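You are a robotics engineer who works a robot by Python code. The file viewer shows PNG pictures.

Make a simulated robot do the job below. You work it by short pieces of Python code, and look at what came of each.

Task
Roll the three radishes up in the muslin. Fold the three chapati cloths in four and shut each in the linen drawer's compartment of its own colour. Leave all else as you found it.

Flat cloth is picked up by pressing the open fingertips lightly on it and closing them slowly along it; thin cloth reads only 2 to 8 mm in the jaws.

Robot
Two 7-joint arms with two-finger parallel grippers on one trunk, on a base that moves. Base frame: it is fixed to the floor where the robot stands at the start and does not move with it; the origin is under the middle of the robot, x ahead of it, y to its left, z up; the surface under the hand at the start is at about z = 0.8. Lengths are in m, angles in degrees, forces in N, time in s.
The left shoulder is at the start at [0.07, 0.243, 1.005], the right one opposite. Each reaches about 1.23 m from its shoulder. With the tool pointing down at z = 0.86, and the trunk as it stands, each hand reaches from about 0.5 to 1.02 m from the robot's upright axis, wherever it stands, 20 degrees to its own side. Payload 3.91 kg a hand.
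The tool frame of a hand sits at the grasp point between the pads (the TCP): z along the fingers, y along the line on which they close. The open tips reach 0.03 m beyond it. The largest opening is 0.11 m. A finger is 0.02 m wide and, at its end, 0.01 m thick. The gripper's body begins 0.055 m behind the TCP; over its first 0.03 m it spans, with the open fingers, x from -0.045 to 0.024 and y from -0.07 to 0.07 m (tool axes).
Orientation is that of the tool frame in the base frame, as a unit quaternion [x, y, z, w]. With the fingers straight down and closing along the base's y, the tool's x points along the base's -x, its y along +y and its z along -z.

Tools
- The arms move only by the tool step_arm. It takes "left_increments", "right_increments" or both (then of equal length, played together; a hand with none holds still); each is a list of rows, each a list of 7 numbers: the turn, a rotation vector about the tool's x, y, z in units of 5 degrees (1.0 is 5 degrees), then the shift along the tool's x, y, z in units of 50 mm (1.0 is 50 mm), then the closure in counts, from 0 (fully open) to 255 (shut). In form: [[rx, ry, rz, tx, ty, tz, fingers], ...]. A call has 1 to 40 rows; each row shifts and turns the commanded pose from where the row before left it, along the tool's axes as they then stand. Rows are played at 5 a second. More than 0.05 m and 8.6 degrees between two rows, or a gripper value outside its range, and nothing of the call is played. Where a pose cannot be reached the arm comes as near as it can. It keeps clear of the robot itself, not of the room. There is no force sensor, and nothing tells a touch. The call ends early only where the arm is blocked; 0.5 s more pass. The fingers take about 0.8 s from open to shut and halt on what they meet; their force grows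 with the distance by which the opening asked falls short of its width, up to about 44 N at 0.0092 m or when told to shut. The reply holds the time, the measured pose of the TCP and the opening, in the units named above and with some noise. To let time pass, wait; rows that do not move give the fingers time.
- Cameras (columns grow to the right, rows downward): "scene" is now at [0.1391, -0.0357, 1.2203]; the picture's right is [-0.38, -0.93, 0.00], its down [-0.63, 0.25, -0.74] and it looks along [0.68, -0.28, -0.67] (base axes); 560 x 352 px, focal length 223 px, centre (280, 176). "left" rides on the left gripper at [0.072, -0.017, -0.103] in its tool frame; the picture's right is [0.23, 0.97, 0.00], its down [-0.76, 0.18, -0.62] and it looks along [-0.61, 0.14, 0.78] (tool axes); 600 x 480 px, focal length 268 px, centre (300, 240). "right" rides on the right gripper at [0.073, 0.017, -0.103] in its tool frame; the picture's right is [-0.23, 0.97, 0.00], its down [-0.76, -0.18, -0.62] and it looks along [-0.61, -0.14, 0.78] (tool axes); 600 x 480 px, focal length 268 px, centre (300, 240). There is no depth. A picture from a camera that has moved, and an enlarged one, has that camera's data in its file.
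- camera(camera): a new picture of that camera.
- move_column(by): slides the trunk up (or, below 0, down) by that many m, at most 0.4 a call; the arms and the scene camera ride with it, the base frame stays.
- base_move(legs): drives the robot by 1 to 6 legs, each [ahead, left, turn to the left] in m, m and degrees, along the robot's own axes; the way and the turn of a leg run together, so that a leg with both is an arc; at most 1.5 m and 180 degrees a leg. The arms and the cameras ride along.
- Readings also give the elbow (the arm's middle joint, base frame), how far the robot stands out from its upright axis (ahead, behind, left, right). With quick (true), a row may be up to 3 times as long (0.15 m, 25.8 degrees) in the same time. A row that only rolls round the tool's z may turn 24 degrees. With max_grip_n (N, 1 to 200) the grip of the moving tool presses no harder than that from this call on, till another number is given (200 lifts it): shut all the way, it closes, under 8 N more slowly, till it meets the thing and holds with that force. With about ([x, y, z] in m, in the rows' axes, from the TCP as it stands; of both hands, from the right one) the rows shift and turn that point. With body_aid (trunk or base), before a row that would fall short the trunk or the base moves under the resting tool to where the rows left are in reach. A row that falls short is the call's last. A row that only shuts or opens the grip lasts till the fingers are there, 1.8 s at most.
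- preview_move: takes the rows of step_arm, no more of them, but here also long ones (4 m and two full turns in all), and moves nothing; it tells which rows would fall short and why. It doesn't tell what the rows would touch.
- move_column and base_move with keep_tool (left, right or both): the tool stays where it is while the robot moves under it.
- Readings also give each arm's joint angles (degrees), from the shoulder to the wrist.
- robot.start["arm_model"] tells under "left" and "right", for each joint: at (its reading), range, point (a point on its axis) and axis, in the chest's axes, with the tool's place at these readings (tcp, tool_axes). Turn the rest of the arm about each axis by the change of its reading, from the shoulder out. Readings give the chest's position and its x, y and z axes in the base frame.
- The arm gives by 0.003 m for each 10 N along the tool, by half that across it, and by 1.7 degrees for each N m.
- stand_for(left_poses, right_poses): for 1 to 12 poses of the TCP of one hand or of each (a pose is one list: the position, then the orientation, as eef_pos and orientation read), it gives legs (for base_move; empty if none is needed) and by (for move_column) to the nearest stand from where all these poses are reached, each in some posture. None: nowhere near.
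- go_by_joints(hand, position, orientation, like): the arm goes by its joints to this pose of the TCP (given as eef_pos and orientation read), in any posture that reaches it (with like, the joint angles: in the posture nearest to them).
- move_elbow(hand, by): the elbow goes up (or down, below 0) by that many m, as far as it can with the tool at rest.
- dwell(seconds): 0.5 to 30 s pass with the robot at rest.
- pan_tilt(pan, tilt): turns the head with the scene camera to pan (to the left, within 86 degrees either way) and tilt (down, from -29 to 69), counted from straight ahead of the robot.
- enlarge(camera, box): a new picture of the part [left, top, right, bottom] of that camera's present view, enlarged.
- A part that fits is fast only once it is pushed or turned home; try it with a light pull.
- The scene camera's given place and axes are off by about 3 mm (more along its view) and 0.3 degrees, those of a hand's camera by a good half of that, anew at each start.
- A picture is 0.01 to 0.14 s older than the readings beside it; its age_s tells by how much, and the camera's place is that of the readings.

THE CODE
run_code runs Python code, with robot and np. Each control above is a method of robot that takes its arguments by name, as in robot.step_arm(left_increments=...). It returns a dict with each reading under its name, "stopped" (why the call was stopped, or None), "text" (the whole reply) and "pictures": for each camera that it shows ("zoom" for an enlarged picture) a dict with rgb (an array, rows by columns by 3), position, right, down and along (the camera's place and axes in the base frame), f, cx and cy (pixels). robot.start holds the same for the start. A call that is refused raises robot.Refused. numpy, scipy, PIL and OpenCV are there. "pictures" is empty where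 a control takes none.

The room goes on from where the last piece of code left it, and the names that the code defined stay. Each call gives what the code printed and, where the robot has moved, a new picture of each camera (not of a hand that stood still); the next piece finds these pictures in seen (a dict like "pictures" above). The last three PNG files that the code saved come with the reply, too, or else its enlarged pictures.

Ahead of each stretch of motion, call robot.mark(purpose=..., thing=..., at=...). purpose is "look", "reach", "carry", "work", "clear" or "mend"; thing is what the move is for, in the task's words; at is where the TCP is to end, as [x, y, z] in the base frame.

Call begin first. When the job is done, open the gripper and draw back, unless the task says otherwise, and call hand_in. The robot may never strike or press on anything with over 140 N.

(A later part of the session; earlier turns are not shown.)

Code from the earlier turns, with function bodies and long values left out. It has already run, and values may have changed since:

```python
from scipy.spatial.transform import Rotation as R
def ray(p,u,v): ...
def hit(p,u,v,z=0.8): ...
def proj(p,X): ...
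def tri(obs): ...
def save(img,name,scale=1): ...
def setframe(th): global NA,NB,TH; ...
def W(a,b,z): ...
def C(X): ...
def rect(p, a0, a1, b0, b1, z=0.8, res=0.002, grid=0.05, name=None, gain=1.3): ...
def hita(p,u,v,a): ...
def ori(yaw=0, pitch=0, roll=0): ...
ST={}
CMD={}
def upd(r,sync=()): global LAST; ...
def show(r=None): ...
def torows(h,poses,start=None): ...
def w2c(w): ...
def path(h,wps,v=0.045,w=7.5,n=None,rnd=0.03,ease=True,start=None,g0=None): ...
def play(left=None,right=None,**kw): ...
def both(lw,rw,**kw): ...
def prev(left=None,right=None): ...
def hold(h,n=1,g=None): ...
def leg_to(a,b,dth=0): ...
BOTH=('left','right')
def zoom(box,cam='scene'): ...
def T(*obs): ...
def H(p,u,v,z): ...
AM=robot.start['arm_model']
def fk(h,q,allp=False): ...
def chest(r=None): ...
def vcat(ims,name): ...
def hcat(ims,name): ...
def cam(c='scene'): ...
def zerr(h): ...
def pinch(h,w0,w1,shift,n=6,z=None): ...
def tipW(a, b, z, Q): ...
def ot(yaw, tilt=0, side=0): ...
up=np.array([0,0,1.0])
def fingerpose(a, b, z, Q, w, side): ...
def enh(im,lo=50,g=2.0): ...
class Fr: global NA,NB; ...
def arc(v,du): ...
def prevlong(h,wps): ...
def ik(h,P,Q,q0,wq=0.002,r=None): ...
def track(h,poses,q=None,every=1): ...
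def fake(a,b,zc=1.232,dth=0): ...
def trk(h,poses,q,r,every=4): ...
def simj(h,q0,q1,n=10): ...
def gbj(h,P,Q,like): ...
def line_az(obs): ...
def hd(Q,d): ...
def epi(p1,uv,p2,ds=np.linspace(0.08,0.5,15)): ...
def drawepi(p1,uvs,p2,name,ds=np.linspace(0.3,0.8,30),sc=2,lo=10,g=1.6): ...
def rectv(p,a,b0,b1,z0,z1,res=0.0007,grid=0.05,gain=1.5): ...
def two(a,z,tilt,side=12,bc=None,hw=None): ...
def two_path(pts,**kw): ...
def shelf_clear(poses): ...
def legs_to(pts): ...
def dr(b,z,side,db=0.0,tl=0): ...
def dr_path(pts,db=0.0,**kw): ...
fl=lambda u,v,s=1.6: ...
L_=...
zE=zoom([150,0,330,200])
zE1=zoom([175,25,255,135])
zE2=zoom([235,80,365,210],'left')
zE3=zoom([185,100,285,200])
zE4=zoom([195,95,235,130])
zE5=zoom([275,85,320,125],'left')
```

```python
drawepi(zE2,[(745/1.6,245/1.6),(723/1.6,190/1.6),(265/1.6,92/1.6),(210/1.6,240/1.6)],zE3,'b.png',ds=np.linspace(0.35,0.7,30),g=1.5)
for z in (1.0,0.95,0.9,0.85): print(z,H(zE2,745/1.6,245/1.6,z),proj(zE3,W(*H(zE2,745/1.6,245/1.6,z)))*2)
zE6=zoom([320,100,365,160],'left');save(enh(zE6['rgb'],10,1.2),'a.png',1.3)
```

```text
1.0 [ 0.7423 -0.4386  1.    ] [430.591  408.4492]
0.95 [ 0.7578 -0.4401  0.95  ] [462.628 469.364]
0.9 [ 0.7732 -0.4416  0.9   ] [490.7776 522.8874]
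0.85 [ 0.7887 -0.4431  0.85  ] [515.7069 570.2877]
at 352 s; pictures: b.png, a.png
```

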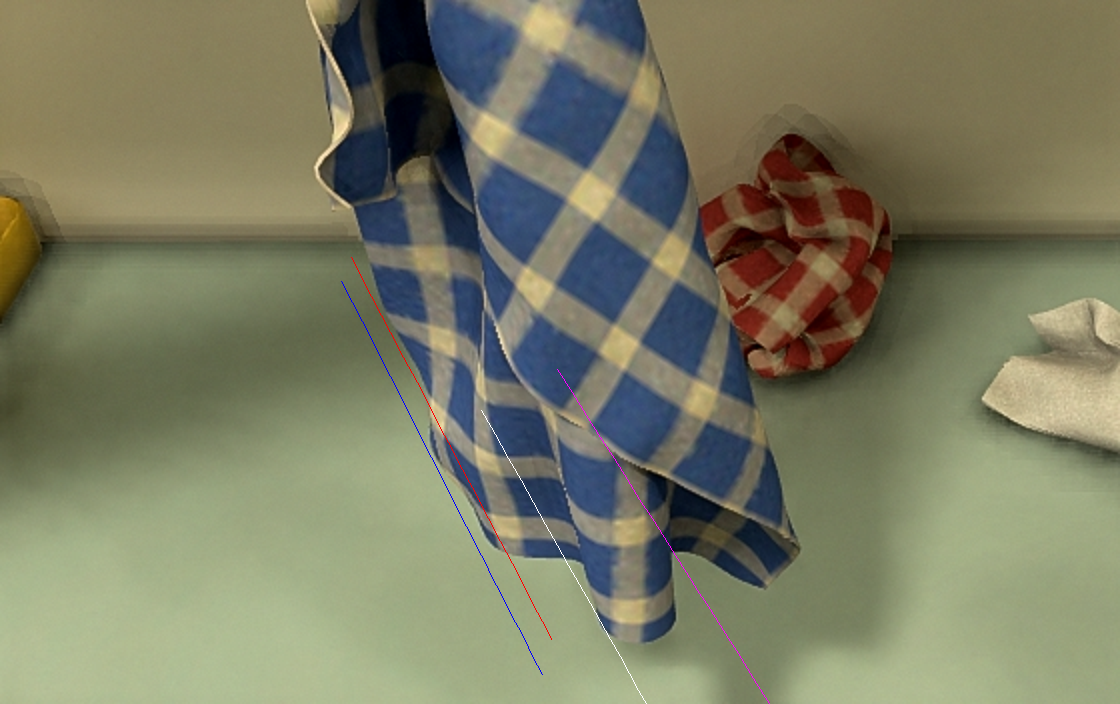

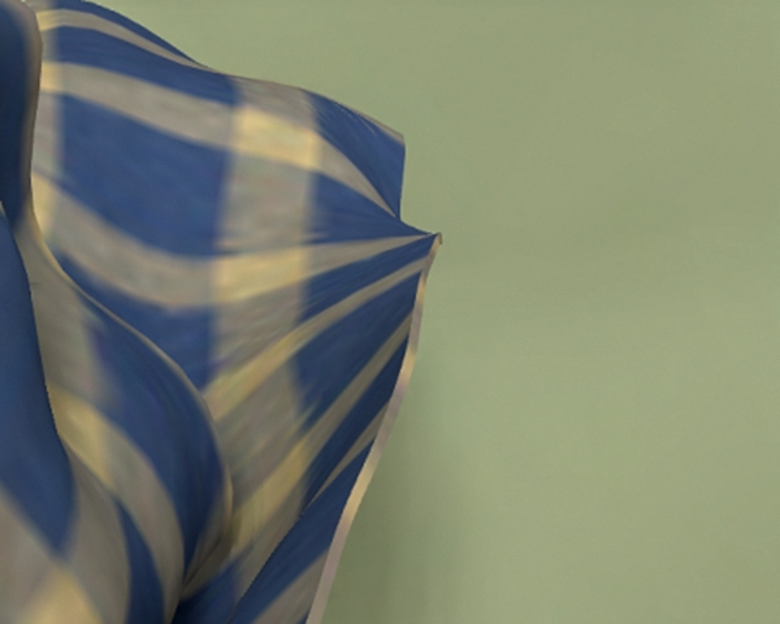

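```python
K4=T((zE2,723/1.6,190/1.6),(zE3,495/2,548/2))
F4=T((zE2,530/1.6,113/1.6),(zE3,575/2,559/2))
K5=T((zE2,210/1.6,240/1.6),(zE3,800/2,545/2))
ax=C(ST['left'][0]);print('rel',K4-ax,'flap az',np.degrees(np.arctan2(*(K4-F4)[1::-1])),np.linalg.norm(K4-F4))
cp,cR=chest();print('shoulders',[C(cR@fk(h,LAST[h+'_joint angles'],True)[2][1]+cp) for h in BOTH])
for phi in (30,45,60):
  for pit in (110,125):
    Q=ori(phi,pit);tp=np.array([0.60,-0.55,0.96]);P=tipW(*tp,Q)[0]
    ps=path('right',[(P-Q.apply([0,0,0.08]),Q,None),(P,Q,None)],v=0.045)
    print(phi,pit,len(ps));q=track('right',ps,every=100)
```

```text
78.  -97.] 0.425 elb [ 0.46 -1.3   1.12]
5 [ 0.59 -0.76  0.97] [  47.   53.  -67.  144. -154.   81. -107.] 0.565 elb [ 0.42 -1.28  1.  ]
6 [ 0.58 -0.74  0.96] [  28.   47.  -52.  144. -164.   77. -119.] 0.659 elb [ 0.36 -1.24  0.9 ]
7 [ 0.57 -0.72  0.96] [ -11.   11.  -15.  144. -164.   63. -172.] 0.674 elb [ 0.09 -0.96  0.7 ]
8 [ 0.56 -0.7   0.95] [ -15.   14.  -18.  144. -164.   48. -172.] 0.622 elb [ 0.05 -0.99  0.71]
9 [ 0.55 -0.69  0.95] [ -18.   17.  -20.  144. -164.   38. -172.] 0.565 elb [ 0.03 -1.01  0.72]
10 [ 0.55 -0.67  0.94] [ -19.   19.  -22.  144. -164.   31. -172.] 0.542 elb [ 0.02 -1.03  0.73]
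11 [ 0.54 -0.65  0.94] [ -20.   21.  -25.  144. -164.   25. -172.] 0.578 elb [ 0.02 -1.04  0.74]
12 [ 0.53 -0.63  0.93] [ -19.   23.  -28.  142. -164.   16. -172.] 0.663 elb [ 0.02 -1.06  0.74]
13 [ 0.52 -0.61  0.93] [ -18.   24.  -32.  139. -164.    6. -172.] 0.757 elb [ 0.03 -1.07  0.74]
14 [ 0.53 -0.59  0.93] [ -15.   24.  -34.  136. -164.    2. -172.] 0.805 elb [ 0.06 -1.07  0.74]
15 [ 0.56 -0.57  0.94] [  -9.   21.  -36.  135. -164.    6. -172.] 0.785 elb [ 0.1  -1.05  0.72]
16 [ 0.58 -0.56  0.95] [  -7.   20.  -36.  134. -164.    7. -172.] 0.775 elb [ 0.12 -1.03  0.71]
30 125 19
0 [ 0.64 -0.85  0.99] [ 110.   59. -121.  138. -107.   70.  -99.] 0.000 elb [ 0.45 -1.31  1.32]
2 [ 0.63 -0.82  0.98] [ 104.   59. -119.  144. -128.   68.  -88.] 0.031 elb [ 0.46 -1.31  1.29]
3 [ 0.62 -0.8   0.98] [  93.   59. -109.  144. -135.   71.  -89.] 0.205 elb [ 0.47 -1.31  1.23]
4 [ 0.61 -0.79  0.97] [  74.   59.  -92.  144. -144.   75.  -93.] 0.359 elb [ 0.46 -1.31  1.14]
5 [ 0.6  -0.77  0.96] [  51.   56.  -73.  144. -156.   78. -102.] 0.481 elb [ 0.42 -1.29  1.03]
6 [ 0.6  -0.75  0.96] [  16.   42.  -39.  144. -164.   77. -127.] 0.564 elb [ 0.3  -1.21  0.84]
7 [ 0.59 -0.74  0.95] [ -11.    9.  -13.  144. -164.   63. -172.] 0.564 elb [ 0.09 -0.95  0.7 ]
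8 [ 0.58 -0.72  0.94] [ -16.   12.  -15.  144. -164.   50. -172.] 0.510 elb [ 0.05 -0.97  0.71]
9 [ 0.57 -0.7   0.94] [ -18.   14.  -17.  144. -164.   40. -172.] 0.459 elb [ 0.02 -0.99  0.72]
10 [ 0.57 -0.69  0.93] [ -20.   16.  -19.  144. -164.   33. -172.] 0.454 elb [ 0.01 -1.    0.73]
11 [ 0.56 -0.67  0.93] [ -21.   18.  -21.  143. -164.   24. -172.] 0.511 elb [ 0.   -1.02  0.73]
12 [ 0.55 -0.65  0.92] [ -21.   20.  -24.  140. -164.   13. -172.] 0.583 elb [ 0.   -1.04  0.74]
13 [ 0.54 -0.64  0.91] [ -20.   21.  -28.  137. -164.    2. -172.] 0.660 elb [ 0.01 -1.05  0.74]
14 [ 0.53 -0.62  0.91] [ -19.   22.  -31.  133. -164.   -7. -172.] 0.742 elb [ 0.02 -1.05  0.74]
15 [ 0.53 -0.61  0.9 ] [ -17.   23.  -35.  129. -164.  -17. -172.] 0.828 elb [ 0.04 -1.06  0.74]
16 [ 0.54 -0.59  0.91] [ -13.   22.  -37.  127. -164.  -21. -172.] 0.871 elb [ 0.07 -1.05  0.73]
17 [ 0.56 -0.57  0.93] [  -9.   20.  -37.  127. -164.  -16. -172.] 0.853 elb [ 0.11 -1.03  0.72]
18 [ 0.58 -0.56  0.94] [  -7.   19.  -38.  127. -164.  -14. -172.] 0.843 elb [ 0.13 -1.02  0.71]
45 110 18
0 [ 0.64 -0.85  0.99] [ 111.   59. -120.  138. -106.   69. -100.] 0.000 elb [ 0.45 -1.32  1.32]
3 [ 0.62 -0.81  0.98] [  97.   61. -112.  144. -132.   64.  -93.] 0.165 elb [ 0.45 -1.32  1.25]
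4 [ 0.61 -0.79  0.97] [  80.   62.  -96.  144. -138.   66.  -98.] 0.312 elb [ 0.44 -1.33  1.18]
5 [ 0.6  -0.77  0.97] [  57.   61.  -76.  144. -146.   66. -106.] 0.433 elb [ 0.41 -1.32  1.08]
6 [ 0.59 -0.76  0.96] [  34.   57.  -56.  144. -155.   63. -116.] 0.514 elb [ 0.35 -1.3   0.98]
7 [ 0.59 -0.74  0.96] [  14.   49.  -40.  144. -164.   56. -129.] 0.534 elb [ 0.27 -1.26  0.88]
8 [ 0.58 -0.73  0.96] [  -5.   32.  -24.  144. -164.   50. -153.] 0.487 elb [ 0.15 -1.14  0.76]
9 [ 0.57 -0.71  0.95] [ -13.   23.  -21.  144. -163.   43. -167.] 0.391 elb [ 0.08 -1.07  0.73]
10 [ 0.56 -0.7   0.95] [ -16.   21.  -22.  144. -164.   35. -172.] 0.263 elb [ 0.05 -1.05  0.73]
11 [ 0.55 -0.68  0.94] [ -17.   24.  -24.  144. -164.   28. -172.] 0.134 elb [ 0.04 -1.07  0.74]
12 [ 0.55 -0.66  0.94] [ -17.   26.  -27.  143. -164.   21. -172.] 0.137 elb [ 0.05 -1.09  0.75]
13 [ 0.54 -0.65  0.93] [ -15.   29.  -31.  140. -164.   11. -172.] 0.205 elb [ 0.06 -1.11  0.76]
14 [ 0.53 -0.63  0.93] [ -13.   31.  -35.  138. -164.    2. -172.] 0.281 elb [ 0.08 -1.13  0.76]
15 [ 0.54 -0.61  0.93] [  -9.   31.  -38.  135. -164.   -2. -172.] 0.325 elb [ 0.11 -1.12  0.75]
16 [ 0.57 -0.58  0.94] [  -4.   27.  -40.  134. -164.    2. -172.] 0.323 elb [ 0.15 -1.09  0.74]
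17 [ 0.58 -0.57  0.95] [  -2.   25.  -40.  133. -164.    4. -172.] 0.322 elb [ 0.17 -1.08  0.73]
45 125 19
0 [ 0.64 -0.85  0.99] [ 110.   59. -120.  138. -107.   69. -100.] 0.000 elb [ 0.45 -1.32  1.32]
3 [ 0.62 -0.81  0.98] [  96.   61. -112.  144. -135.   64.  -91.] 0.158 elb [ 0.45 -1.32  1.25]
4 [ 0.62 -0.79  0.97] [  78.   62.  -97.  144. -143.   65.  -95.] 0.296 elb [ 0.43 -1.33  1.17]
5 [ 0.61 -0.78  0.96] [  55.   62.  -77.  144. -153.   64. -102.] 0.399 elb [ 0.4  -1.33  1.07]
6 [ 0.6  -0.76  0.96] [  30.   57.  -55.  144. -164.   61. -112.] 0.448 elb [ 0.33 -1.3   0.96]
7 [ 0.59 -0.75  0.95] [  -4.   31.  -22.  144. -164.   58. -149.] 0.424 elb [ 0.16 -1.13  0.76]
8 [ 0.59 -0.73  0.94] [ -13.   20.  -17.  144. -164.   49. -164.] 0.336 elb [ 0.08 -1.04  0.72]
9 [ 0.58 -0.72  0.94] [ -17.   16.  -17.  144. -163.   41. -172.] 0.205 elb [ 0.04 -1.01  0.72]
10 [ 0.57 -0.7   0.93] [ -19.   18.  -19.  144. -164.   33. -172.] 0.064 elb [ 0.02 -1.02  0.73]
11 [ 0.57 -0.68  0.93] [ -19.   21.  -22.  142. -164.   22. -172.] 0.089 elb [ 0.02 -1.05  0.74]
12 [ 0.56 -0.67  0.92] [ -19.   24.  -26.  139. -164.   11. -172.] 0.141 elb [ 0.03 -1.07  0.74]
13 [ 0.55 -0.65  0.91] [ -17.   26.  -29.  136. -164.    0. -172.] 0.203 elb [ 0.04 -1.09  0.75]
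14 [ 0.55 -0.64  0.91] [ -14.   28.  -33.  132. -164.  -10. -172.] 0.274 elb [ 0.07 -1.1   0.75]
15 [ 0.54 -0.62  0.9 ] [ -11.   29.  -38.  129. -164.  -19. -172.] 0.353 elb [ 0.09 -1.11  0.75]
16 [ 0.55 -0.6   0.91] [  -7.   28.  -41.  126. -164.  -23. -172.] 0.403 elb [ 0.12 -1.1   0.74]
17 [ 0.57 -0.58  0.93] [  -4.   25.  -42.  126. -164.  -19. -172.] 0.396 elb [ 0.15 -1.08  0.73]
18 [ 0.58 -0.57  0.94] [  -2.   24.  -42.  126. -164.  -17. -172.] 0.393 elb [ 0.17 -1.06  0.72]
60 110 18
0 [ 0.64 -0.85  0.99] [ 110.   60. -120.  138. -106.   69. -101.] 0.000 elb [ 0.44 -1.32  1.32]
3 [ 0.62 -0.81  0.98] [ 100.   63. -116.  144. -131.   59.  -96.] 0.085 elb [ 0.43 -1.33  1.26]
4 [ 0.62 -0.8   0.98] [  87.   65. -105.  144. -138.   56. -100.] 0.201 elb [ 0.42 -1.34  1.21]
5 [ 0.61 -0.78  0.97] [  70.   66.  -90.  144. -145.   54. -105.] 0.286 elb [ 0.4  -1.35  1.14]
6 [ 0.6  -0.77  0.97] [  49.   65.  -73.  144. -152.   49. -111.] 0.330 elb [ 0.36 -1.34  1.07]
7 [ 0.6  -0.75  0.96] [  30.   62.  -57.  144. -160.   44. -118.] 0.326 elb [ 0.32 -1.33  1.  ]
8 [ 0.59 -0.74  0.96] [  14.   56.  -44.  144. -164.   40. -127.] 0.274 elb [ 0.26 -1.3   0.92]
9 [ 0.58 -0.72  0.95] [   3.   49.  -35.  144. -164.   35. -139.] 0.184 elb [ 0.2  -1.26  0.86]
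10 [ 0.58 -0.71  0.95] [  -3.   44.  -32.  144. -164.   30. -148.] 0.066 elb [ 0.17 -1.23  0.83]
17 [ 0.59 -0.57  0.95] [   6.   33.  -47.  131. -164.   -3. -168.] 0.000 elb [ 0.23 -1.14  0.77]
60 125 20
0 [ 0.64 -0.85  0.99] [ 110.   60. -120.  138. -106.   69. -100.] 0.000 elb [ 0.44 -1.32  1.32]
3 [ 0.63 -0.81  0.98] [ 100.   63. -117.  144. -133.   59.  -93.] 0.061 elb [ 0.43 -1.33  1.26]
4 [ 0.62 -0.8   0.97] [  89.   65. -107.  144. -140.   57.  -95.] 0.172 elb [ 0.42 -1.34  1.21]
5 [ 0.62 -0.79  0.96] [  72.   66.  -93.  144. -149.   54.  -99.] 0.251 elb [ 0.4  -1.35  1.15]
6 [ 0.61 -0.77  0.96] [  52.   66.  -77.  144. -158.   50. -103.] 0.288 elb [ 0.36 -1.34  1.08]
7 [ 0.61 -0.76  0.95] [  26.   61.  -53.  144. -164.   47. -113.] 0.274 elb [ 0.3  -1.32  0.98]
8 [ 0.6  -0.75  0.95] [   5.   49.  -34.  144. -164.   44. -131.] 0.212 elb [ 0.22 -1.27  0.87]
9 [ 0.6  -0.73  0.94] [  -4.   42.  -27.  144. -164.   38. -142.] 0.111 elb [ 0.16 -1.21  0.81]
19 [ 0.59 -0.57  0.94] [   5.   29.  -48.  124. -164.  -22. -171.] 0.000 elb [ 0.23 -1.11  0.75]
at 352 s; pictures: none, as the robot has not moved
```

```python
print(K4,F4,K5,'rel',K4-ax,'flap az',np.degrees(np.arctan2(*(K4-F4)[1::-1])),np.linalg.norm(K4-F4))
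print('shoulders',[C(cR@fk(h,LAST[h+'_joint angles'],True)[2][1]+cp) for h in BOTH])
def trk(h,poses,q=None):
    q=np.array(q if q is not None else LAST[h+'_joint angles']);Qs=[];em=0;els=[]
    for P,Q,g in poses:
        q,e,el=ik(h,P,Q,q);Qs.append(q);em=max(em,e);els.append(el)
    Qs=np.array(Qs);return Qs,em,np.array(els)
def summ(h,poses,q=None,nm=''):
    Qs,em,els=trk(h,poses,q)
    print(nm,'n',len(poses),'err %.3f'%em,'end',Qs[-1].round(0),'q4max %.0f q5 %.0f..%.0f q6 %.0f..%.0f q7 %.0f..%.0f'%(Qs[:,3].max(),Qs[:,4].min(),Qs[:,4].max(),Qs[:,5].min(),Qs[:,5].max(),Qs[:,6].min(),Qs[:,6].max()),'step %.0f'%np.abs(np.diff(Qs,axis=0)).max(),'elb',els[-1].round(2))
    return Qs[-1]
for phi in (45,60,75,90):
  for pit in (90,110):
    Q=ori(phi,pit);tp=np.array([0.68,-0.45,0.96]);P=tipW(*tp,Q)[0]
    ps=path('right',[(P-Q.apply([0,0,0.08]),Q,None),(P,Q,None)],v=0.045)
    summ('right',ps,nm=(phi,pit))
```

```text
[ 0.758  -0.4421  0.8959] [ 0.7004 -0.4842  0.9419] [ 0.6703 -0.5781  0.9746] rel [ 0.0897  0.0288 -0.4362] flap az 36.19084002576355 0.08491336201826619
shoulders [array([ 0.158 , -0.3815,  1.2282]), array([ 0.1568, -0.8664,  1.2295])]
(45, 90) n 15 err 0.273 end [  11.   14.  -44.  127. -164.   35. -172.] q4max 144 q5 -164..-106 q6 35..77 q7 -172..-87 step 60 elb [ 0.29 -0.97  0.71]
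(45, 110) n 18 err 0.382 end [   9.   16.  -45.  121. -164.    6. -172.] q4max 144 q5 -164..-106 q6 3..77 q7 -172..-85 step 69 elb [ 0.27 -0.99  0.71]
(60, 90) n 16 err 0.006 end [  25.   25.  -56.  126. -164.   26. -160.] q4max 144 q5 -164..-105 q6 24..69 q7 -160..-88 step 29 elb [ 0.38 -1.07  0.78]
(60, 110) n 18 err 0.025 end [  16.   21.  -51.  119. -164.    0. -168.] q4max 144 q5 -164..-106 q6 -3..68 q7 -168..-85 step 43 elb [ 0.32 -1.04  0.74]
(75, 90) n 17 err 0.000 end [  48.   35.  -77.  121. -164.    8. -141.] q4max 142 q5 -164..-105 q6 5..68 q7 -141..-97 step 15 elb [ 0.51 -1.15  0.93]
(75, 110) n 19 err 0.001 end [  32.   30.  -65.  115. -164.  -12. -152.] q4max 142 q5 -164..-105 q6 -16..68 q7 -152..-89 step 24 elb [ 0.43 -1.11  0.83]
(90, 90) n 19 err 0.000 end [  66.   36.  -94.  115. -164.  -11. -132.] q4max 139 q5 -164..-104 q6 -15..68 q7 -132..-103 step 6 elb [ 0.58 -1.15  1.04]
(90, 110) n 20 err 0.000 end [  48.   32.  -79.  110. -163.  -26. -141.] q4max 140 q5 -164..-104 q6 -31..68 q7 -141..-95 step 13 elb [ 0.51 -1.13  0.92]
at 352 s; pictures: none, as the robot has not moved
```

```python
K3=np.array([0.6484,-0.4629,1.163])
def hz(phi,side=90): return hd(ot(-90,0,side),phi-90)
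Qf=ot(-90,0,12)
for phi in (30,45,60,75,90):
  for side in (70,85):
    Q=hz(phi,side);tp=np.array([0.67,-0.47,1.175]);P=tipW(*tp,Q)[0]
    ps=path('right',[(P-Q.apply([0,0,0.08]),Q,None),(P,Q,None)],v=0.045)
    q=summ('right',ps,nm=(phi,side))
    ps=path('right',[tipW(0.70,-0.60,1.24,Qf)],v=0.045,start=(P,Q))
    summ('right',ps,q,nm='    then')
```

```text
(30, 70) n 24 err 0.328 end [  68.   18.  -69.  138. -164.   94.   66.] q4max 144 q5 -164..-92 q6 45..106 q7 -99..66 step 12 elb [ 0.65 -1.    1.05]
    then n 12 err 0.000 end [ 85.  26. -58. 114. -81. 107.  -1.] q4max 138 q5 -158..-81 q6 86..107 q7 -1..63 step 10 elb [ 0.66 -1.08  1.21]
(30, 85) n 25 err 0.556 end [ 154.  -16. -140.  139. -164.   75.  172.] q4max 144 q5 -164..-91 q6 36..79 q7 -99..172 step 84 elb [ 0.41 -0.69  1.68]
    then n 14 err 0.143 end [ 123.   32. -102.  114.  -60.   73.  -13.] q4max 140 q5 -164..-60 q6 41..74 q7 -13..145 step 50 elb [ 0.56 -1.13  1.48]
(45, 70) n 23 err 0.185 end [  67.   25.  -66.  138. -154.   76.   57.] q4max 144 q5 -154..-86 q6 38..79 q7 -99..58 step 13 elb [ 0.63 -1.06  1.05]
    then n 11 err 0.000 end [ 90.  29. -63. 114. -78. 102.  -2.] q4max 137 q5 -148..-78 q6 74..102 q7 -2..54 step 11 elb [ 0.65 -1.1   1.25]
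(45, 85) n 23 err 0.369 end [  21.   -6.  -33.  139. -164.   74.    1.] q4max 144 q5 -164..-84 q6 28..76 q7 -100..24 step 20 elb [ 0.38 -0.79  0.74]
    then n 13 err 0.003 end [ 79.  22. -50. 114. -85. 115.   0.] q4max 139 q5 -164..-85 q6 76..115 q7 0..12 step 8 elb [ 0.66 -1.04  1.15]
(60, 70) n 21 err 0.000 end [  85.   34.  -82.  135. -145.   48.   61.] q4max 142 q5 -145..-76 q6 28..70 q7 -99..61 step 16 elb [ 0.62 -1.14  1.19]
    then n 10 err 0.000 end [109.  33. -86. 114. -68.  84.  -7.] q4max 135 q5 -137..-68 q6 45..84 q7 -7..56 step 13 elb [ 0.6  -1.13  1.39]
(60, 85) n 22 err 0.003 end [  60.   32.  -65.  137. -159.   46.   50.] q4max 144 q5 -159..-72 q6 17..70 q7 -100..51 step 20 elb [ 0.58 -1.12  1.01]
    then n 12 err 0.000 end [100.  32. -76. 114. -72.  92.  -5.] q4max 136 q5 -152..-72 q6 46..92 q7 -5..48 step 12 elb [ 0.62 -1.12  1.33]
(75, 70) n 20 err 0.001 end [  93.   38.  -90.  131. -128.   26.   44.] q4max 136 q5 -128..-63 q6 10..70 q7 -100..44 step 25 elb [ 0.61 -1.17  1.25]
    then n 9 err 0.000 end [117.  33. -95. 114. -63.  78. -10.] q4max 130 q5 -118..-63 q6 26..78 q7 -10..38 step 17 elb [ 0.58 -1.13  1.44]
(75, 85) n 21 err 0.000 end [ 108.   36. -113.  132.  -35.  -22.  -49.] q4max 137 q5 -98..-35 q6 -22..70 q7 -101..-49 step 9 elb [ 0.6  -1.16  1.36]
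    then n 11 err 0.000 end [ 153.   16. -138.  114.  -25.   50.  -42.] q4max 132 q5 -31..-23 q6 -19..50 q7 -49..-41 step 8 elb [ 0.42 -0.99  1.69]
(90, 70) n 18 err 0.000 end [ 109.   36. -108.  125.  -42.    7.  -40.] q4max 135 q5 -97..-41 q6 7..70 q7 -100..-40 step 7 elb [ 0.59 -1.16  1.37]
    then n 9 err 0.000 end [ 143.   24. -126.  114.  -41.   57.  -28.] q4max 125 q5 -42..-41 q6 10..57 q7 -38..-28 step 7 elb [ 0.48 -1.06  1.62]
(90, 85) n 20 err 0.000 end [ 90.  40. -94. 125. -23.   4. -69.] q4max 135 q5 -97..-23 q6 4..70 q7 -101..-69 step 7 elb [ 0.6  -1.18  1.23]
    then n 11 err 0.000 end [ 153.   16. -138.  114.  -26.   50.  -41.] q4max 126 q5 -26..-21 q6 5..50 q7 -67..-41 step 11 elb [ 0.42 -0.99  1.68]
at 352 s; pictures: none, as the robot has not moved
```

```python
PL=W(0.69,-0.43,1.332);QL=ot(-7,0)
rel=R.from_euler('z',np.radians(43)).apply(W(*K3)-ST['left'][0]);K3n=C(PL+rel);print(K3n)
Qg=hz(63,84);dirv=Qg.apply([0,0,1]);
tipg=W(*K3n)+dirv*0.022+up*0.013
Pgr=tipg-dirv*0.03;Ppre=Pgr-dirv*0.075
Rw=[(W(0.66,-0.70,1.10),hz(55,45)*R.from_euler('z',np.radians(-25)),None),(Ppre,Qg,w2c(0.036))]
for Rw_ in ([Rw[1]],Rw):
    R_=path('right',Rw_,v=0.045,w=8.2)
    q=summ('right',R_);summ('right',path('right',[(Pgr,Qg)],start=(Ppre,Qg)),q)
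R_=path('right',[Rw[1]],v=0.045,w=8.2);track('right',R_,every=3)
L_=path('left',[(PL,QL)],n=11);summ('left',L_);print(shelf_clear(L_));prev(L_,R_)
```

```text
[ 0.67   -0.4377  1.1629]
 n 18 err 0.001 end [  61.   34.  -64.  139. -154.   44.   48.] q4max 139 q5 -154..-72 q6 18..70 q7 -100..48 step 23 elb [ 0.57 -1.14  1.02]
 n 3 err 0.000 end [  62.   26.  -67.  132. -156.   45.   47.] q4max 137 q5 -156..-155 q6 45..45 q7 47..48 step 4 elb [ 0.6  -1.07  1.  ]
 n 20 err 0.000 end [  70.   37.  -74.  139. -160.   41.   60.] q4max 140 q5 -160..-90 q6 38..70 q7 -98..60 step 12 elb [ 0.59 -1.16  1.08]
 n 3 err 0.000 end [  70.   29.  -75.  132. -162.   42.   59.] q4max 137 q5 -162..-161 q6 41..42 q7 59..60 step 4 elb [ 0.62 -1.1   1.07]
0 [ 0.65 -0.85  1.  ] [ 111.   59. -119.  136.  -98.   70. -100.] 0.000 elb [ 0.45 -1.31  1.32]
3 [ 0.64 -0.79  1.04] [ 109.   57. -113.  133.  -83.   60.  -88.] 0.000 elb [ 0.46 -1.3   1.32]
6 [ 0.64 -0.73  1.07] [ 106.   56. -109.  132.  -74.   48.  -74.] 0.000 elb [ 0.48 -1.3   1.31]
9 [ 0.64 -0.66  1.1 ] [ 104.   54. -107.  134.  -73.   31.  -55.] 0.000 elb [ 0.49 -1.29  1.3 ]
12 [ 0.64 -0.6   1.14] [  97.   51. -100.  136. -104.   19.   -7.] 0.001 elb [ 0.52 -1.26  1.27]
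15 [ 0.63 -0.54  1.17] [  69.   42.  -72.  139. -142.   35.   36.] 0.000 elb [ 0.56 -1.2   1.09]
17 [ 0.63 -0.51  1.18] [  61.   34.  -64.  139. -154.   44.   48.] 0.000 elb [ 0.57 -1.14  1.02]
 n 11 err 0.000 end [ 108.   50.  -77.  117.  114. -108.   65.] q4max 118 q5 114..114 q6 -109..-108 q7 31..65 step 4 elb [0.51 0.01 1.35]
0.053
every row is in reach
at 352 s; pictures: scene
```

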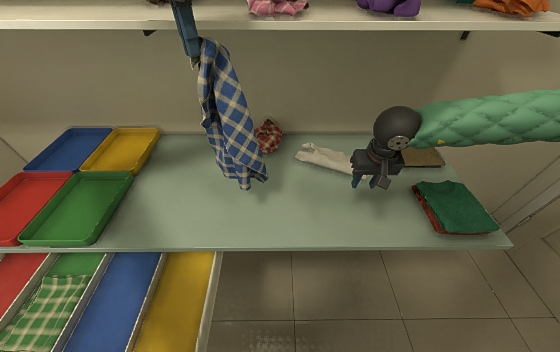

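```python
R_=path('right',Rw,v=0.045,w=8.2,rnd=0.06)
robot.mark(purpose='reach',thing='blue chapati cloth',at=[float(x) for x in Pgr])
play(L_,R_);show()
zF=zoom([170,25,260,135]);zFr=zoom([200,60,400,260],'right');zFl=zoom([245,75,355,185],'left')
save(enh(zF['rgb'],10,1.5),'a.png',2);save(enh(zFr['rgb'],10,1.6),'b.png',1.6);save(enh(zFl['rgb'],10,1.1),'c.png',1.6)
```

```text
left abz [ 0.6887 -0.4311  1.332 ] err [-0.0013 -0.0011  0.    ] 0.2deg w 0.0027 q [115.8, 51.0, -84.6, 118.0, 116.5, -104.0, 64.0] elb [0.4923 0.0115 1.3941]
right abz [ 0.6321 -0.5129  1.1844] err [-0.0004 -0.0017 -0.0002] 0.3deg w 0.0364 q [70.0, 36.3, -72.9, 140.5, -159.9, 42.8, 59.4] elb [ 0.5886 -1.1638  1.0808]
t 357.3 stopped None base [-0.0833, -0.6329, -16.0] trunk [-0.674, 0.266]
at 358 s; pictures: scene, right, left, a.png, b.png, c.png
```

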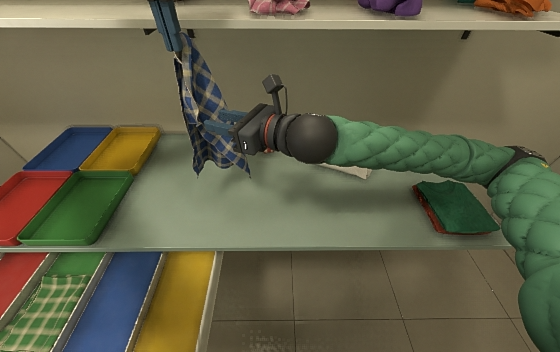

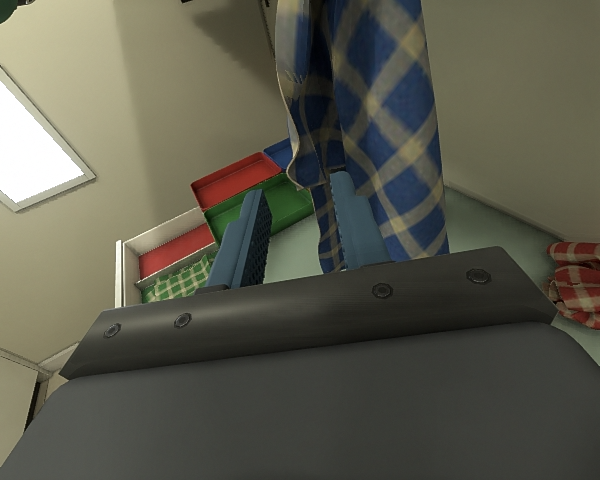

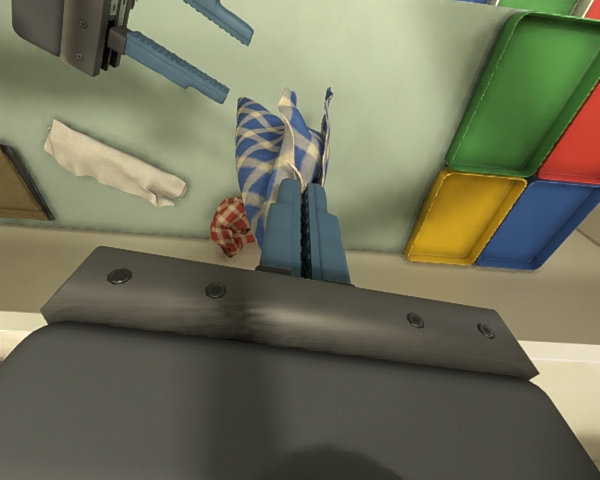

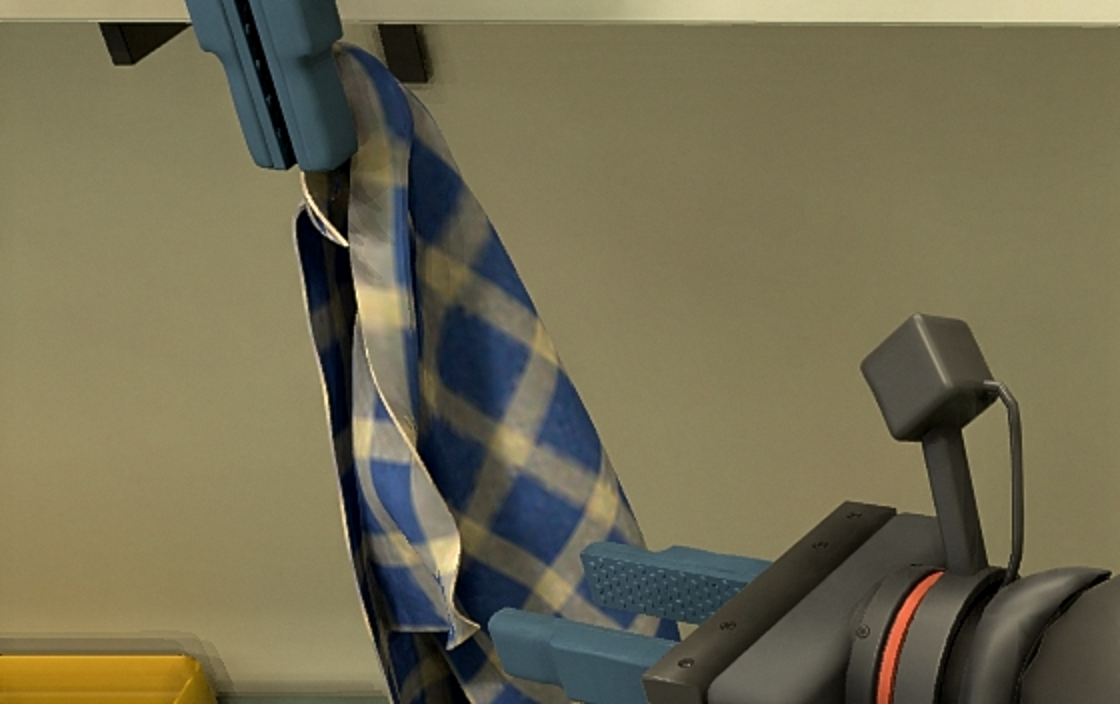

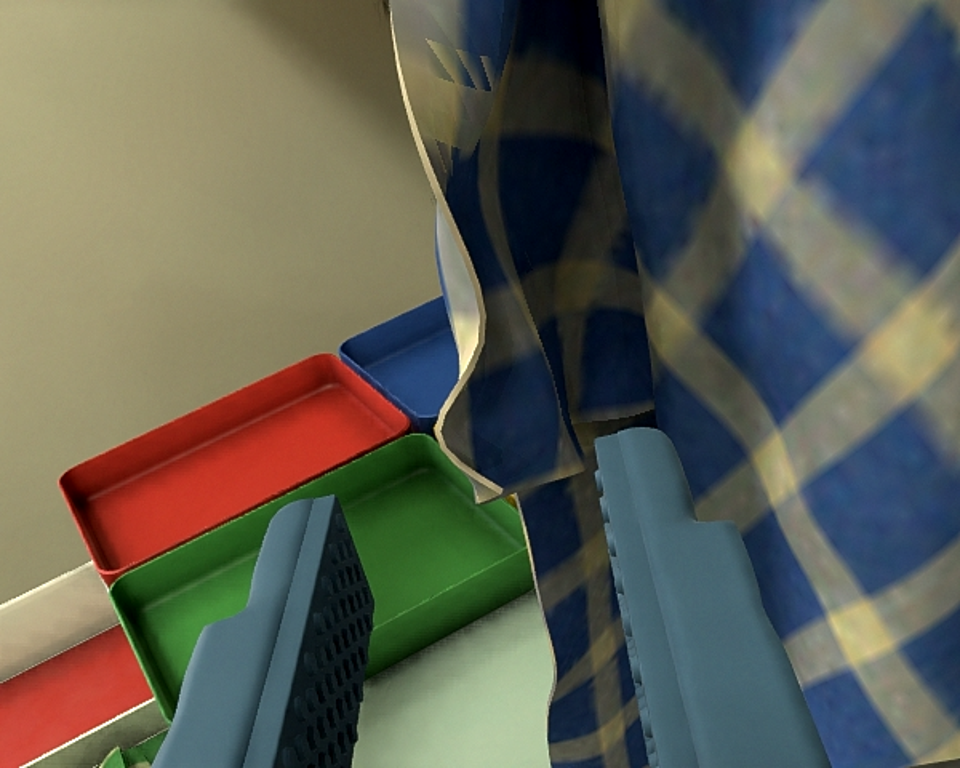

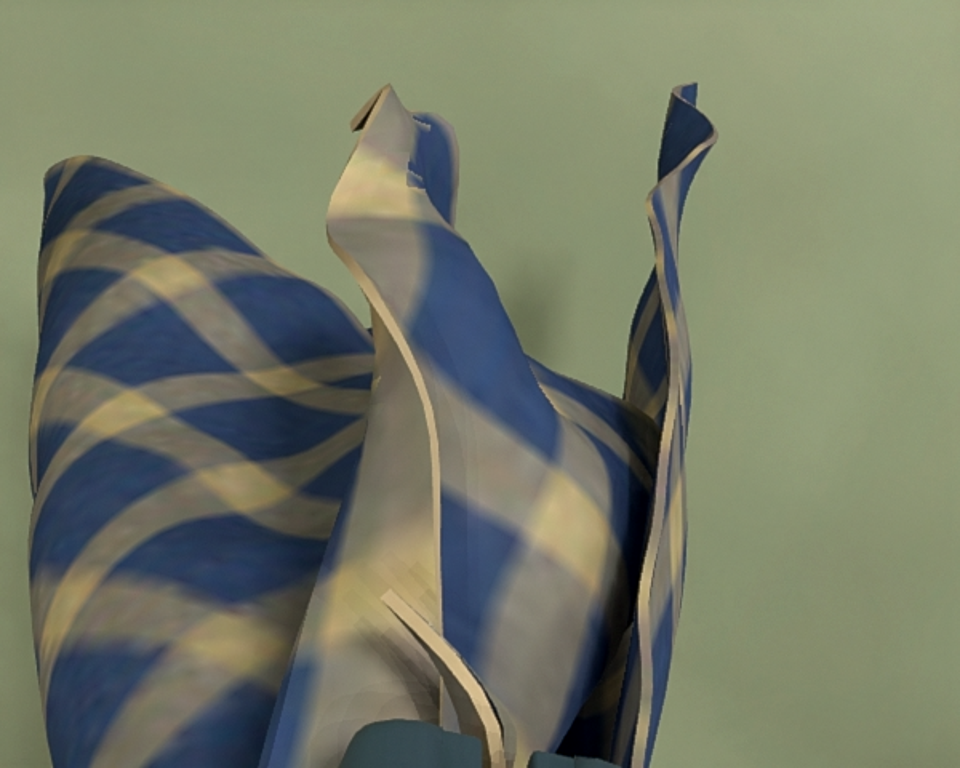

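```python
zF=zoom([180,90,230,140]);zFr=zoom([260,120,360,220],'right');zFl=zoom([265,75,325,135],'left')
save(enh(zF['rgb'],10,1.6),'a.png',2);save(enh(zFr['rgb'],10,2.0),'b.png',1.6);save(enh(zFl['rgb'],10,1.1),'c.png',1.6)
```

```text
at 358 s; pictures: a.png, b.png, c.png
```

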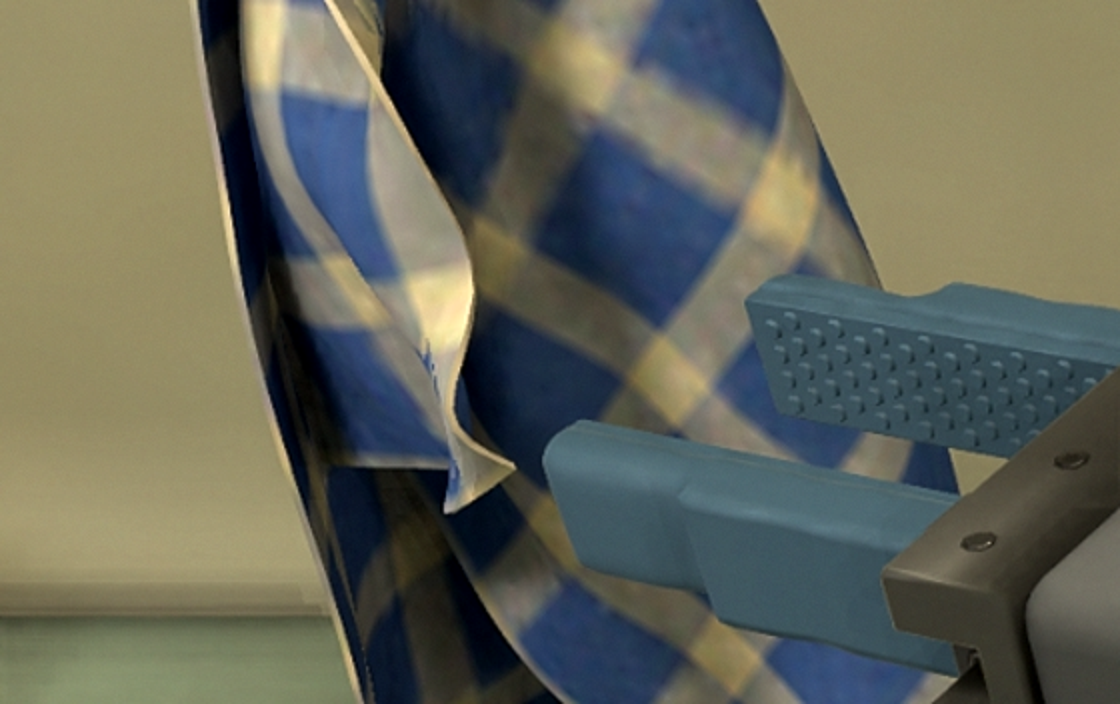

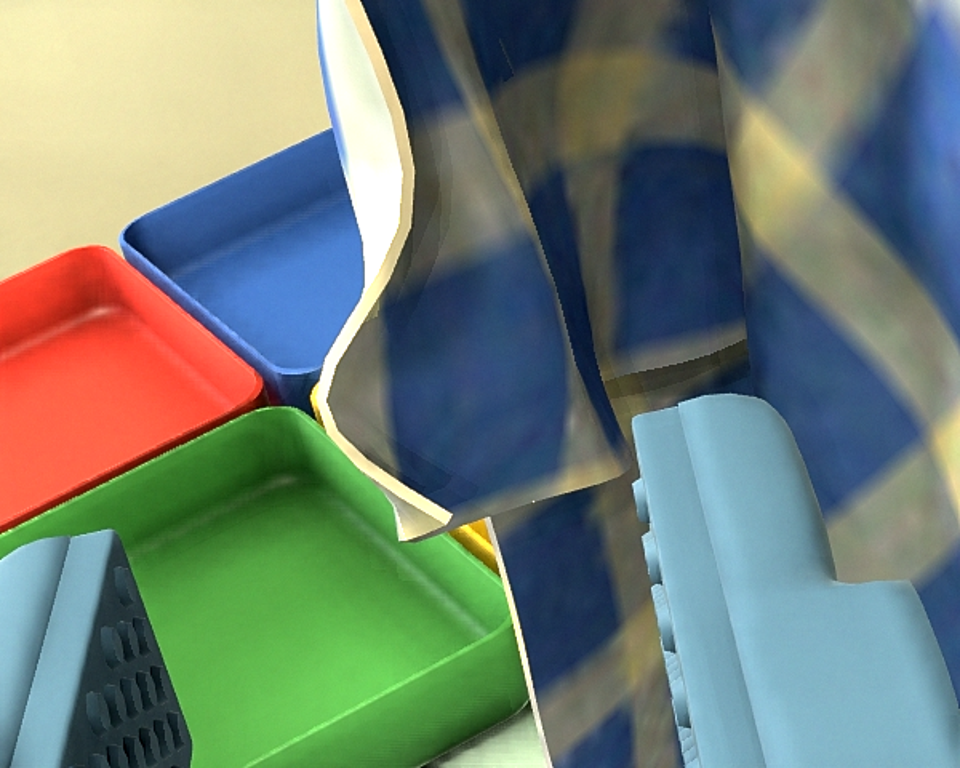

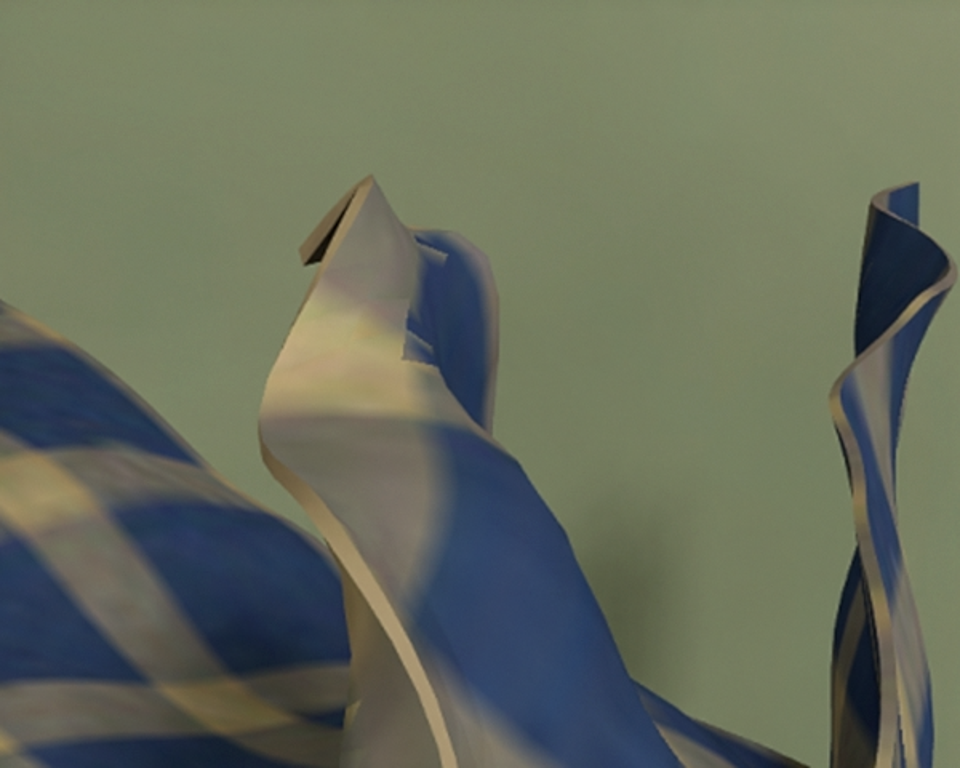

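```python
Pr,Qr=ST['right']
def tf(X,h='right'): P,Q=ST[h];return Q.inv().apply(W(*X)-P).round(4)
for nm,o in [('K3',[(zF,515/2,466/2),(zFr,452/1.6,520/1.6),(zFl,303/1.6,262/1.6)]),('h1',[(zF,447/2,512/2),(zFr,400/1.6,540/1.6)]),('h2',[(zF,450/2,465/2),(zFr,625/1.6,470/1.6)]),('h3',[(zF,330/2,462/2),(zFr,605/1.6,380/1.6)]),('e3',[(zF,455/2,415/2),(zFr,325/1.6,400/1.6),(zFl,373/1.6,176/1.6)]),('e2',[(zF,473/2,270/2),(zFr,412/1.6,180/1.6),(zFl,260/1.6,430/1.6)])]:
    print(nm,end=' ');X=T(*o);print('    tool',tf(X))
```

```text
K3 [ 0.6645 -0.4517  1.1644] [array([-3.1,  8.3]), array([  1.2, -15.5]), array([-17. ,   3.6])]
    tool [-0.0124  0.0012  0.0709]
h1 [ 0.6619 -0.4422  1.1585] [array([3.8, 5.9]), array([ -1.6, -13.5])]
    tool [-0.0176 -0.0054  0.0789]
h2 [ 0.6927 -0.4321  1.147 ] [array([4.6, 7.5]), array([ -1.3, -16.3])]
    tool [-0.0265  0.0176  0.1029]
h3 [ 0.7057 -0.4057  1.1402] [array([3. , 5.6]), array([ -0.6, -10.9])]
    tool [-0.0301  0.0172  0.1329]
e3 [ 0.6568 -0.4472  1.1785] [array([-5.3,  7.8]), array([ -0.7, -12.5]), array([-22.1,   8.9])]
    tool [ 0.0016 -0.0076  0.07  ]
e2 [ 0.6684 -0.4522  1.1964] [array([-3.6,  8.2]), array([  3.1, -16.7]), array([-15.7,   2.4])]
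    tool [0.0195 0.005  0.0688]
at 358 s; pictures: none, as the robot has not moved
```

```python
Pr,Qr=CMD['right'];Pn=Pr+Qr.apply([-0.003,0.005,0.063])
robot.mark(purpose='reach',thing='blue chapati cloth',at=[float(x) for x in Pn])
R_=path('right',[(Pr+Qr.apply([-0.002,0.005,0.03]),Qr,w2c(0.04)),(Pn,Qr,w2c(0.04))],v=0.022)
R_+=[(Pn+Qr.apply([0,-0.0005*i,0.0004*i]),Qr,w2c(w)) for i,w in enumerate((0.028,0.016,0.004,0,0),1)]
play(right=R_);show()
zG=zoom([175,80,245,150]);zGr=zoom([240,110,370,240],'right')
hcat([enh(zG['rgb'],10,1.6),enh(zGr['rgb'],10,1.8)],'a.png')
```

```text
left abz [ 0.6882 -0.4311  1.3319] err [-0.0018 -0.0011 -0.0001] 0.2deg w 0.0027 q [115.8, 50.9, -84.7, 118.1, 116.4, -104.0, 64.2] elb [0.4908 0.0113 1.393 ]
right abz [ 0.6636 -0.4558  1.1758] err [-0.0003 -0.0008  0.001 ] 0.1deg w 0.0019 q [63.0, 27.4, -67.7, 133.7, -157.5, 45.0, 49.6] elb [ 0.6021 -1.0912  1.0166]
t 361.5 stopped None base [-0.0833, -0.6329, -16.0] trunk [-0.674, 0.266]
at 362 s; pictures: scene, right, a.png
```

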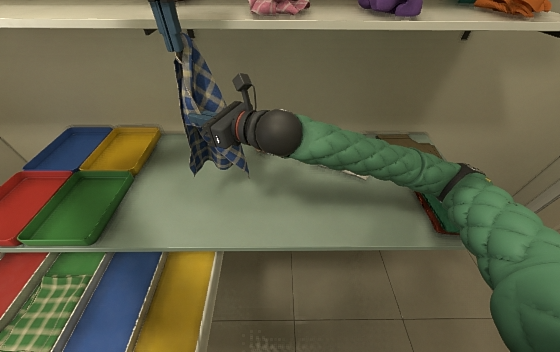

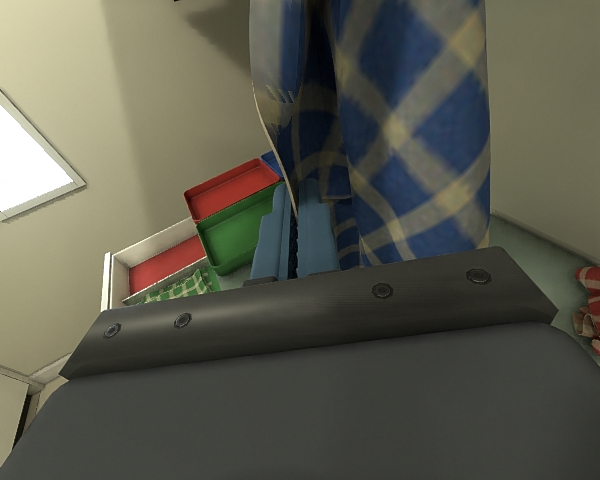

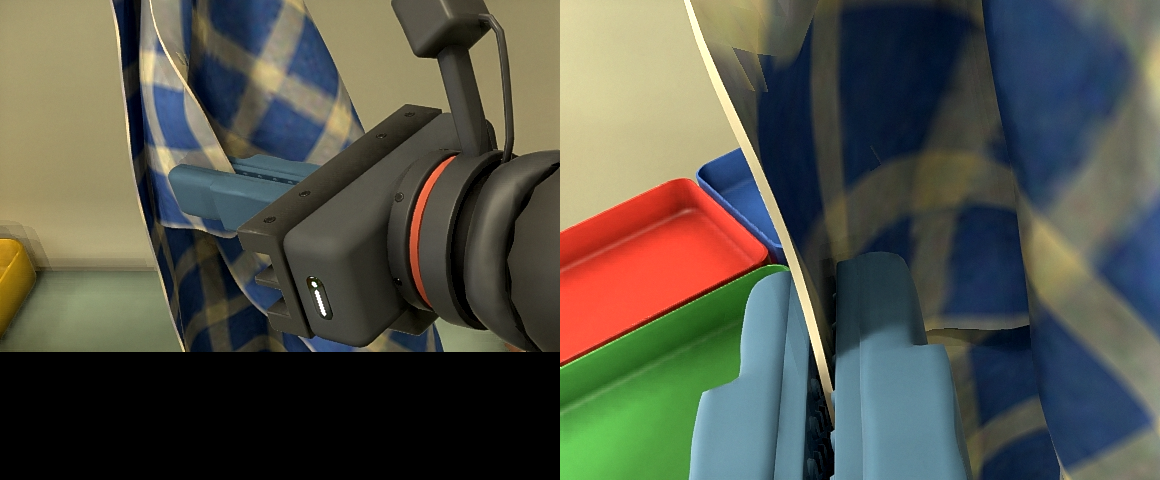

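```python
SPH=[((0,0,-0.19),0.057),((0,0,-0.12),0.045),((-0.012,0.045,-0.07),0.035),((-0.012,-0.045,-0.07),0.035),((-0.012,0,-0.07),0.035),((0.075,0,-0.105),0.028),((0,0,0.015),0.018),((0,0,-0.025),0.025)]
def hand_gap(L_,R_):
    n=max(len(L_),len(R_));L_=L_+[L_[-1]]*(n-len(L_));R_=R_+[R_[-1]]*(n-len(R_));out=[]
    for (P,Q,_),(P2,Q2,_) in zip(L_,R_):
        out.append(min(np.linalg.norm(P+Q.apply(o)-P2-Q2.apply(o2))-r-r2 for o,r in SPH for o2,r2 in SPH))
    return np.round(out,3)
def hzl(phi,side=-90): return hd(ot(-90,0,side),phi+90)
QR=hd(ot(-90,0,15),15);PR=tipW(0.69,-0.60,1.30,QR)[0]
QL=hzl(-65,-82);tipL=W(0.64,-0.43,1.06);PL=tipL-QL.apply([0,0,0.03])
Lw=[(W(0.675,-0.36,1.30),ot(-20,0,-12),w2c(0.04)),(W(0.63,-0.33,1.15),hzl(-50,-50),None),(PL,QL,w2c(0.04))]
L_=[(CMD['left'][0]+up*0.001,CMD['left'][1],w2c(0.04)),(CMD['left'][0]+up*0.002,CMD['left'][1],w2c(0.04))]+path('left',Lw,v=0.04,w=8.0,rnd=0.06,g0=w2c(0.04))
R_=hold('right',3)+path('right',[(W(0.675,-0.53,1.24),hz(75,55)),(PR,QR)],v=0.035,w=7.5,rnd=0.05)
summ('left',L_);summ('right',R_);print(hand_gap(L_,R_),shelf_clear(L_),shelf_clear(R_));prev(L_,R_)
```

```text
n 17 err 0.003 end [ 45.  84. -63. 139. 162.  -9. -90.] q4max 142 q5 90..162 q6 -104..-9 q7 -90..64 step 43 elb [0.24 0.15 1.17]
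 n 15 err 0.000 end [102.  32. -71. 111. -65.  94. -20.] q4max 133 q5 -157..-65 q6 44..94 q7 -20..49 step 15 elb [ 0.62 -1.12  1.34]
[0.097 0.098 0.104 0.096 0.097 0.103 0.115 0.131 0.148 0.172 0.201 0.229
 0.254 0.271 0.28  0.282 0.283] 0.053 0.028
every row is in reach
at 363 s; pictures: scene
```

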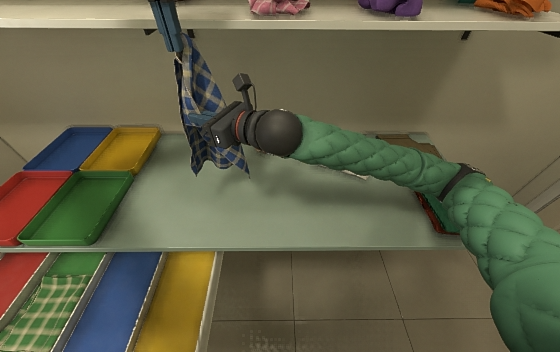

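```python
Lfin=two(0.70,1.20,0,12,bc=-0.47)[0]
for phi in (-30,-45,-80,-95,-110):
  for side in (-72,-85):
    QL=hzl(phi,side);dv=QL.apply([0,0,1]);tg=W(0.69,-0.55,1.06);Pg_=tg-dv*0.03;PL=Pg_-dv*0.10
    Lw=[(W(0.675,-0.36,1.30),ot(-20,0,-12),w2c(0.04)),(W(0.65,-0.35,1.17),hzl(phi*0.6-20,-48),None),(PL,QL,None),(Pg_,QL,None)]
    ps=path('left',Lw,v=0.04,w=8.0,rnd=0.06)
    q=summ('left',ps,nm=(phi,side));summ('left',path('left',[Lfin],start=(Pg_,QL)),q,nm='     then')
```

```text
(-30, -72) n 16 err 0.898 end [ 53.  55. -67. 144.  11. -58.  64.] q4max 144 q5 11..116 q6 -102..-36 q7 31..64 step 22 elb [0.44 0.04 1.03]
     then n 13 err 0.226 end [  89.   63.  -66.  121.  108. -100.  -28.] q4max 144 q5 20..108 q6 -100..-54 q7 -28..59 step 13 elb [0.44 0.09 1.23]
(-30, -85) n 17 err 0.858 end [ 63.  58. -87. 144. -20. -55.  87.] q4max 144 q5 -40..116 q6 -102..-23 q7 31..100 step 50 elb [0.45 0.06 1.08]
     then n 14 err 0.192 end [113.  65. -94. 121. 113. -89. -32.] q4max 144 q5 -13..113 q6 -89..-38 q7 -32..84 step 17 elb [0.4  0.1  1.32]
(-45, -72) n 16 err 0.440 end [ 53.  61. -65. 144.  23. -42.  53.] q4max 144 q5 23..116 q6 -102..-23 q7 17..59 step 20 elb [0.4  0.07 1.06]
     then n 11 err 0.000 end [ 91.  63. -68. 121. 108. -99. -29.] q4max 143 q5 32..108 q6 -99..-41 q7 -29..47 step 16 elb [0.43 0.09 1.24]
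(-45, -85) n 17 err 0.408 end [ 40.  60. -58. 143.   1. -33.  63.] q4max 144 q5 -3..116 q6 -102..-13 q7 17..69 step 34 elb [0.37 0.07 1.01]
     then n 13 err 0.000 end [ 95.  64. -73. 121. 109. -97. -29.] q4max 143 q5 9..109 q6 -97..-30 q7 -29..59 step 18 elb [0.43 0.09 1.26]
(-80, -72) n 17 err 0.000 end [ 77.  65. -88. 130. 123. -20. -46.] q4max 135 q5 108..136 q6 -102..-20 q7 -58..59 step 13 elb [0.42 0.09 1.17]
     then n 10 err 0.000 end [110.  65. -91. 121. 113. -90. -32.] q4max 130 q5 113..120 q6 -90..-24 q7 -42..-30 step 8 elb [0.41 0.1  1.31]
(-80, -85) n 19 err 0.000 end [ 64.  65. -79. 129. 155. -17. -83.] q4max 135 q5 108..163 q6 -102..-17 q7 -90..59 step 18 elb [0.4  0.1  1.11]
     then n 11 err 0.000 end [ 119.   65. -102.  121.  115.  -87.  -34.] q4max 130 q5 115..150 q6 -87..-18 q7 -76..-33 step 13 elb [0.4  0.09 1.35]
(-95, -72) n 18 err 0.000 end [ 72.  62. -81. 124. 140. -37. -66.] q4max 132 q5 112..147 q6 -102..-37 q7 -72..59 step 11 elb [0.44 0.08 1.14]
     then n 10 err 0.000 end [108.  65. -88. 121. 112. -91. -31.] q4max 125 q5 112..136 q6 -91..-39 q7 -61..-31 step 7 elb [0.41 0.1  1.3 ]
(-95, -85) n 20 err 0.000 end [ 64.  62. -77. 122. 158. -36. -86.] q4max 132 q5 112..163 q6 -102..-36 q7 -90..59 step 12 elb [0.42 0.08 1.11]
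     then n 11 err 0.000 end [110.  65. -91. 121. 113. -90. -32.] q4max 124 q5 113..154 q6 -90..-36 q7 -80..-32 step 10 elb [0.41 0.1  1.31]
(-110, -72) n 20 err 0.000 end [ 71.  57. -78. 117. 146. -54. -75.] q4max 130 q5 114..150 q6 -102..-54 q7 -78..59 step 10 elb [0.47 0.05 1.13]
     then n 10 err 0.000 end [105.  65. -85. 121. 112. -92. -31.] q4max 121 q5 112..143 q6 -92..-55 q7 -71..-31 step 7 elb [0.41 0.09 1.3 ]
(-110, -85) n 21 err 0.000 end [ 65.  57. -76. 115. 159. -54. -87.] q4max 130 q5 114..162 q6 -102..-54 q7 -89..59 step 11 elb [0.46 0.05 1.09]
     then n 12 err 0.000 end [106.  65. -87. 121. 112. -92. -31.] q4max 121 q5 112..156 q6 -92..-53 q7 -83..-31 step 7 elb [0.41 0.09 1.3 ]
at 363 s; pictures: none, as the robot has not moved
```

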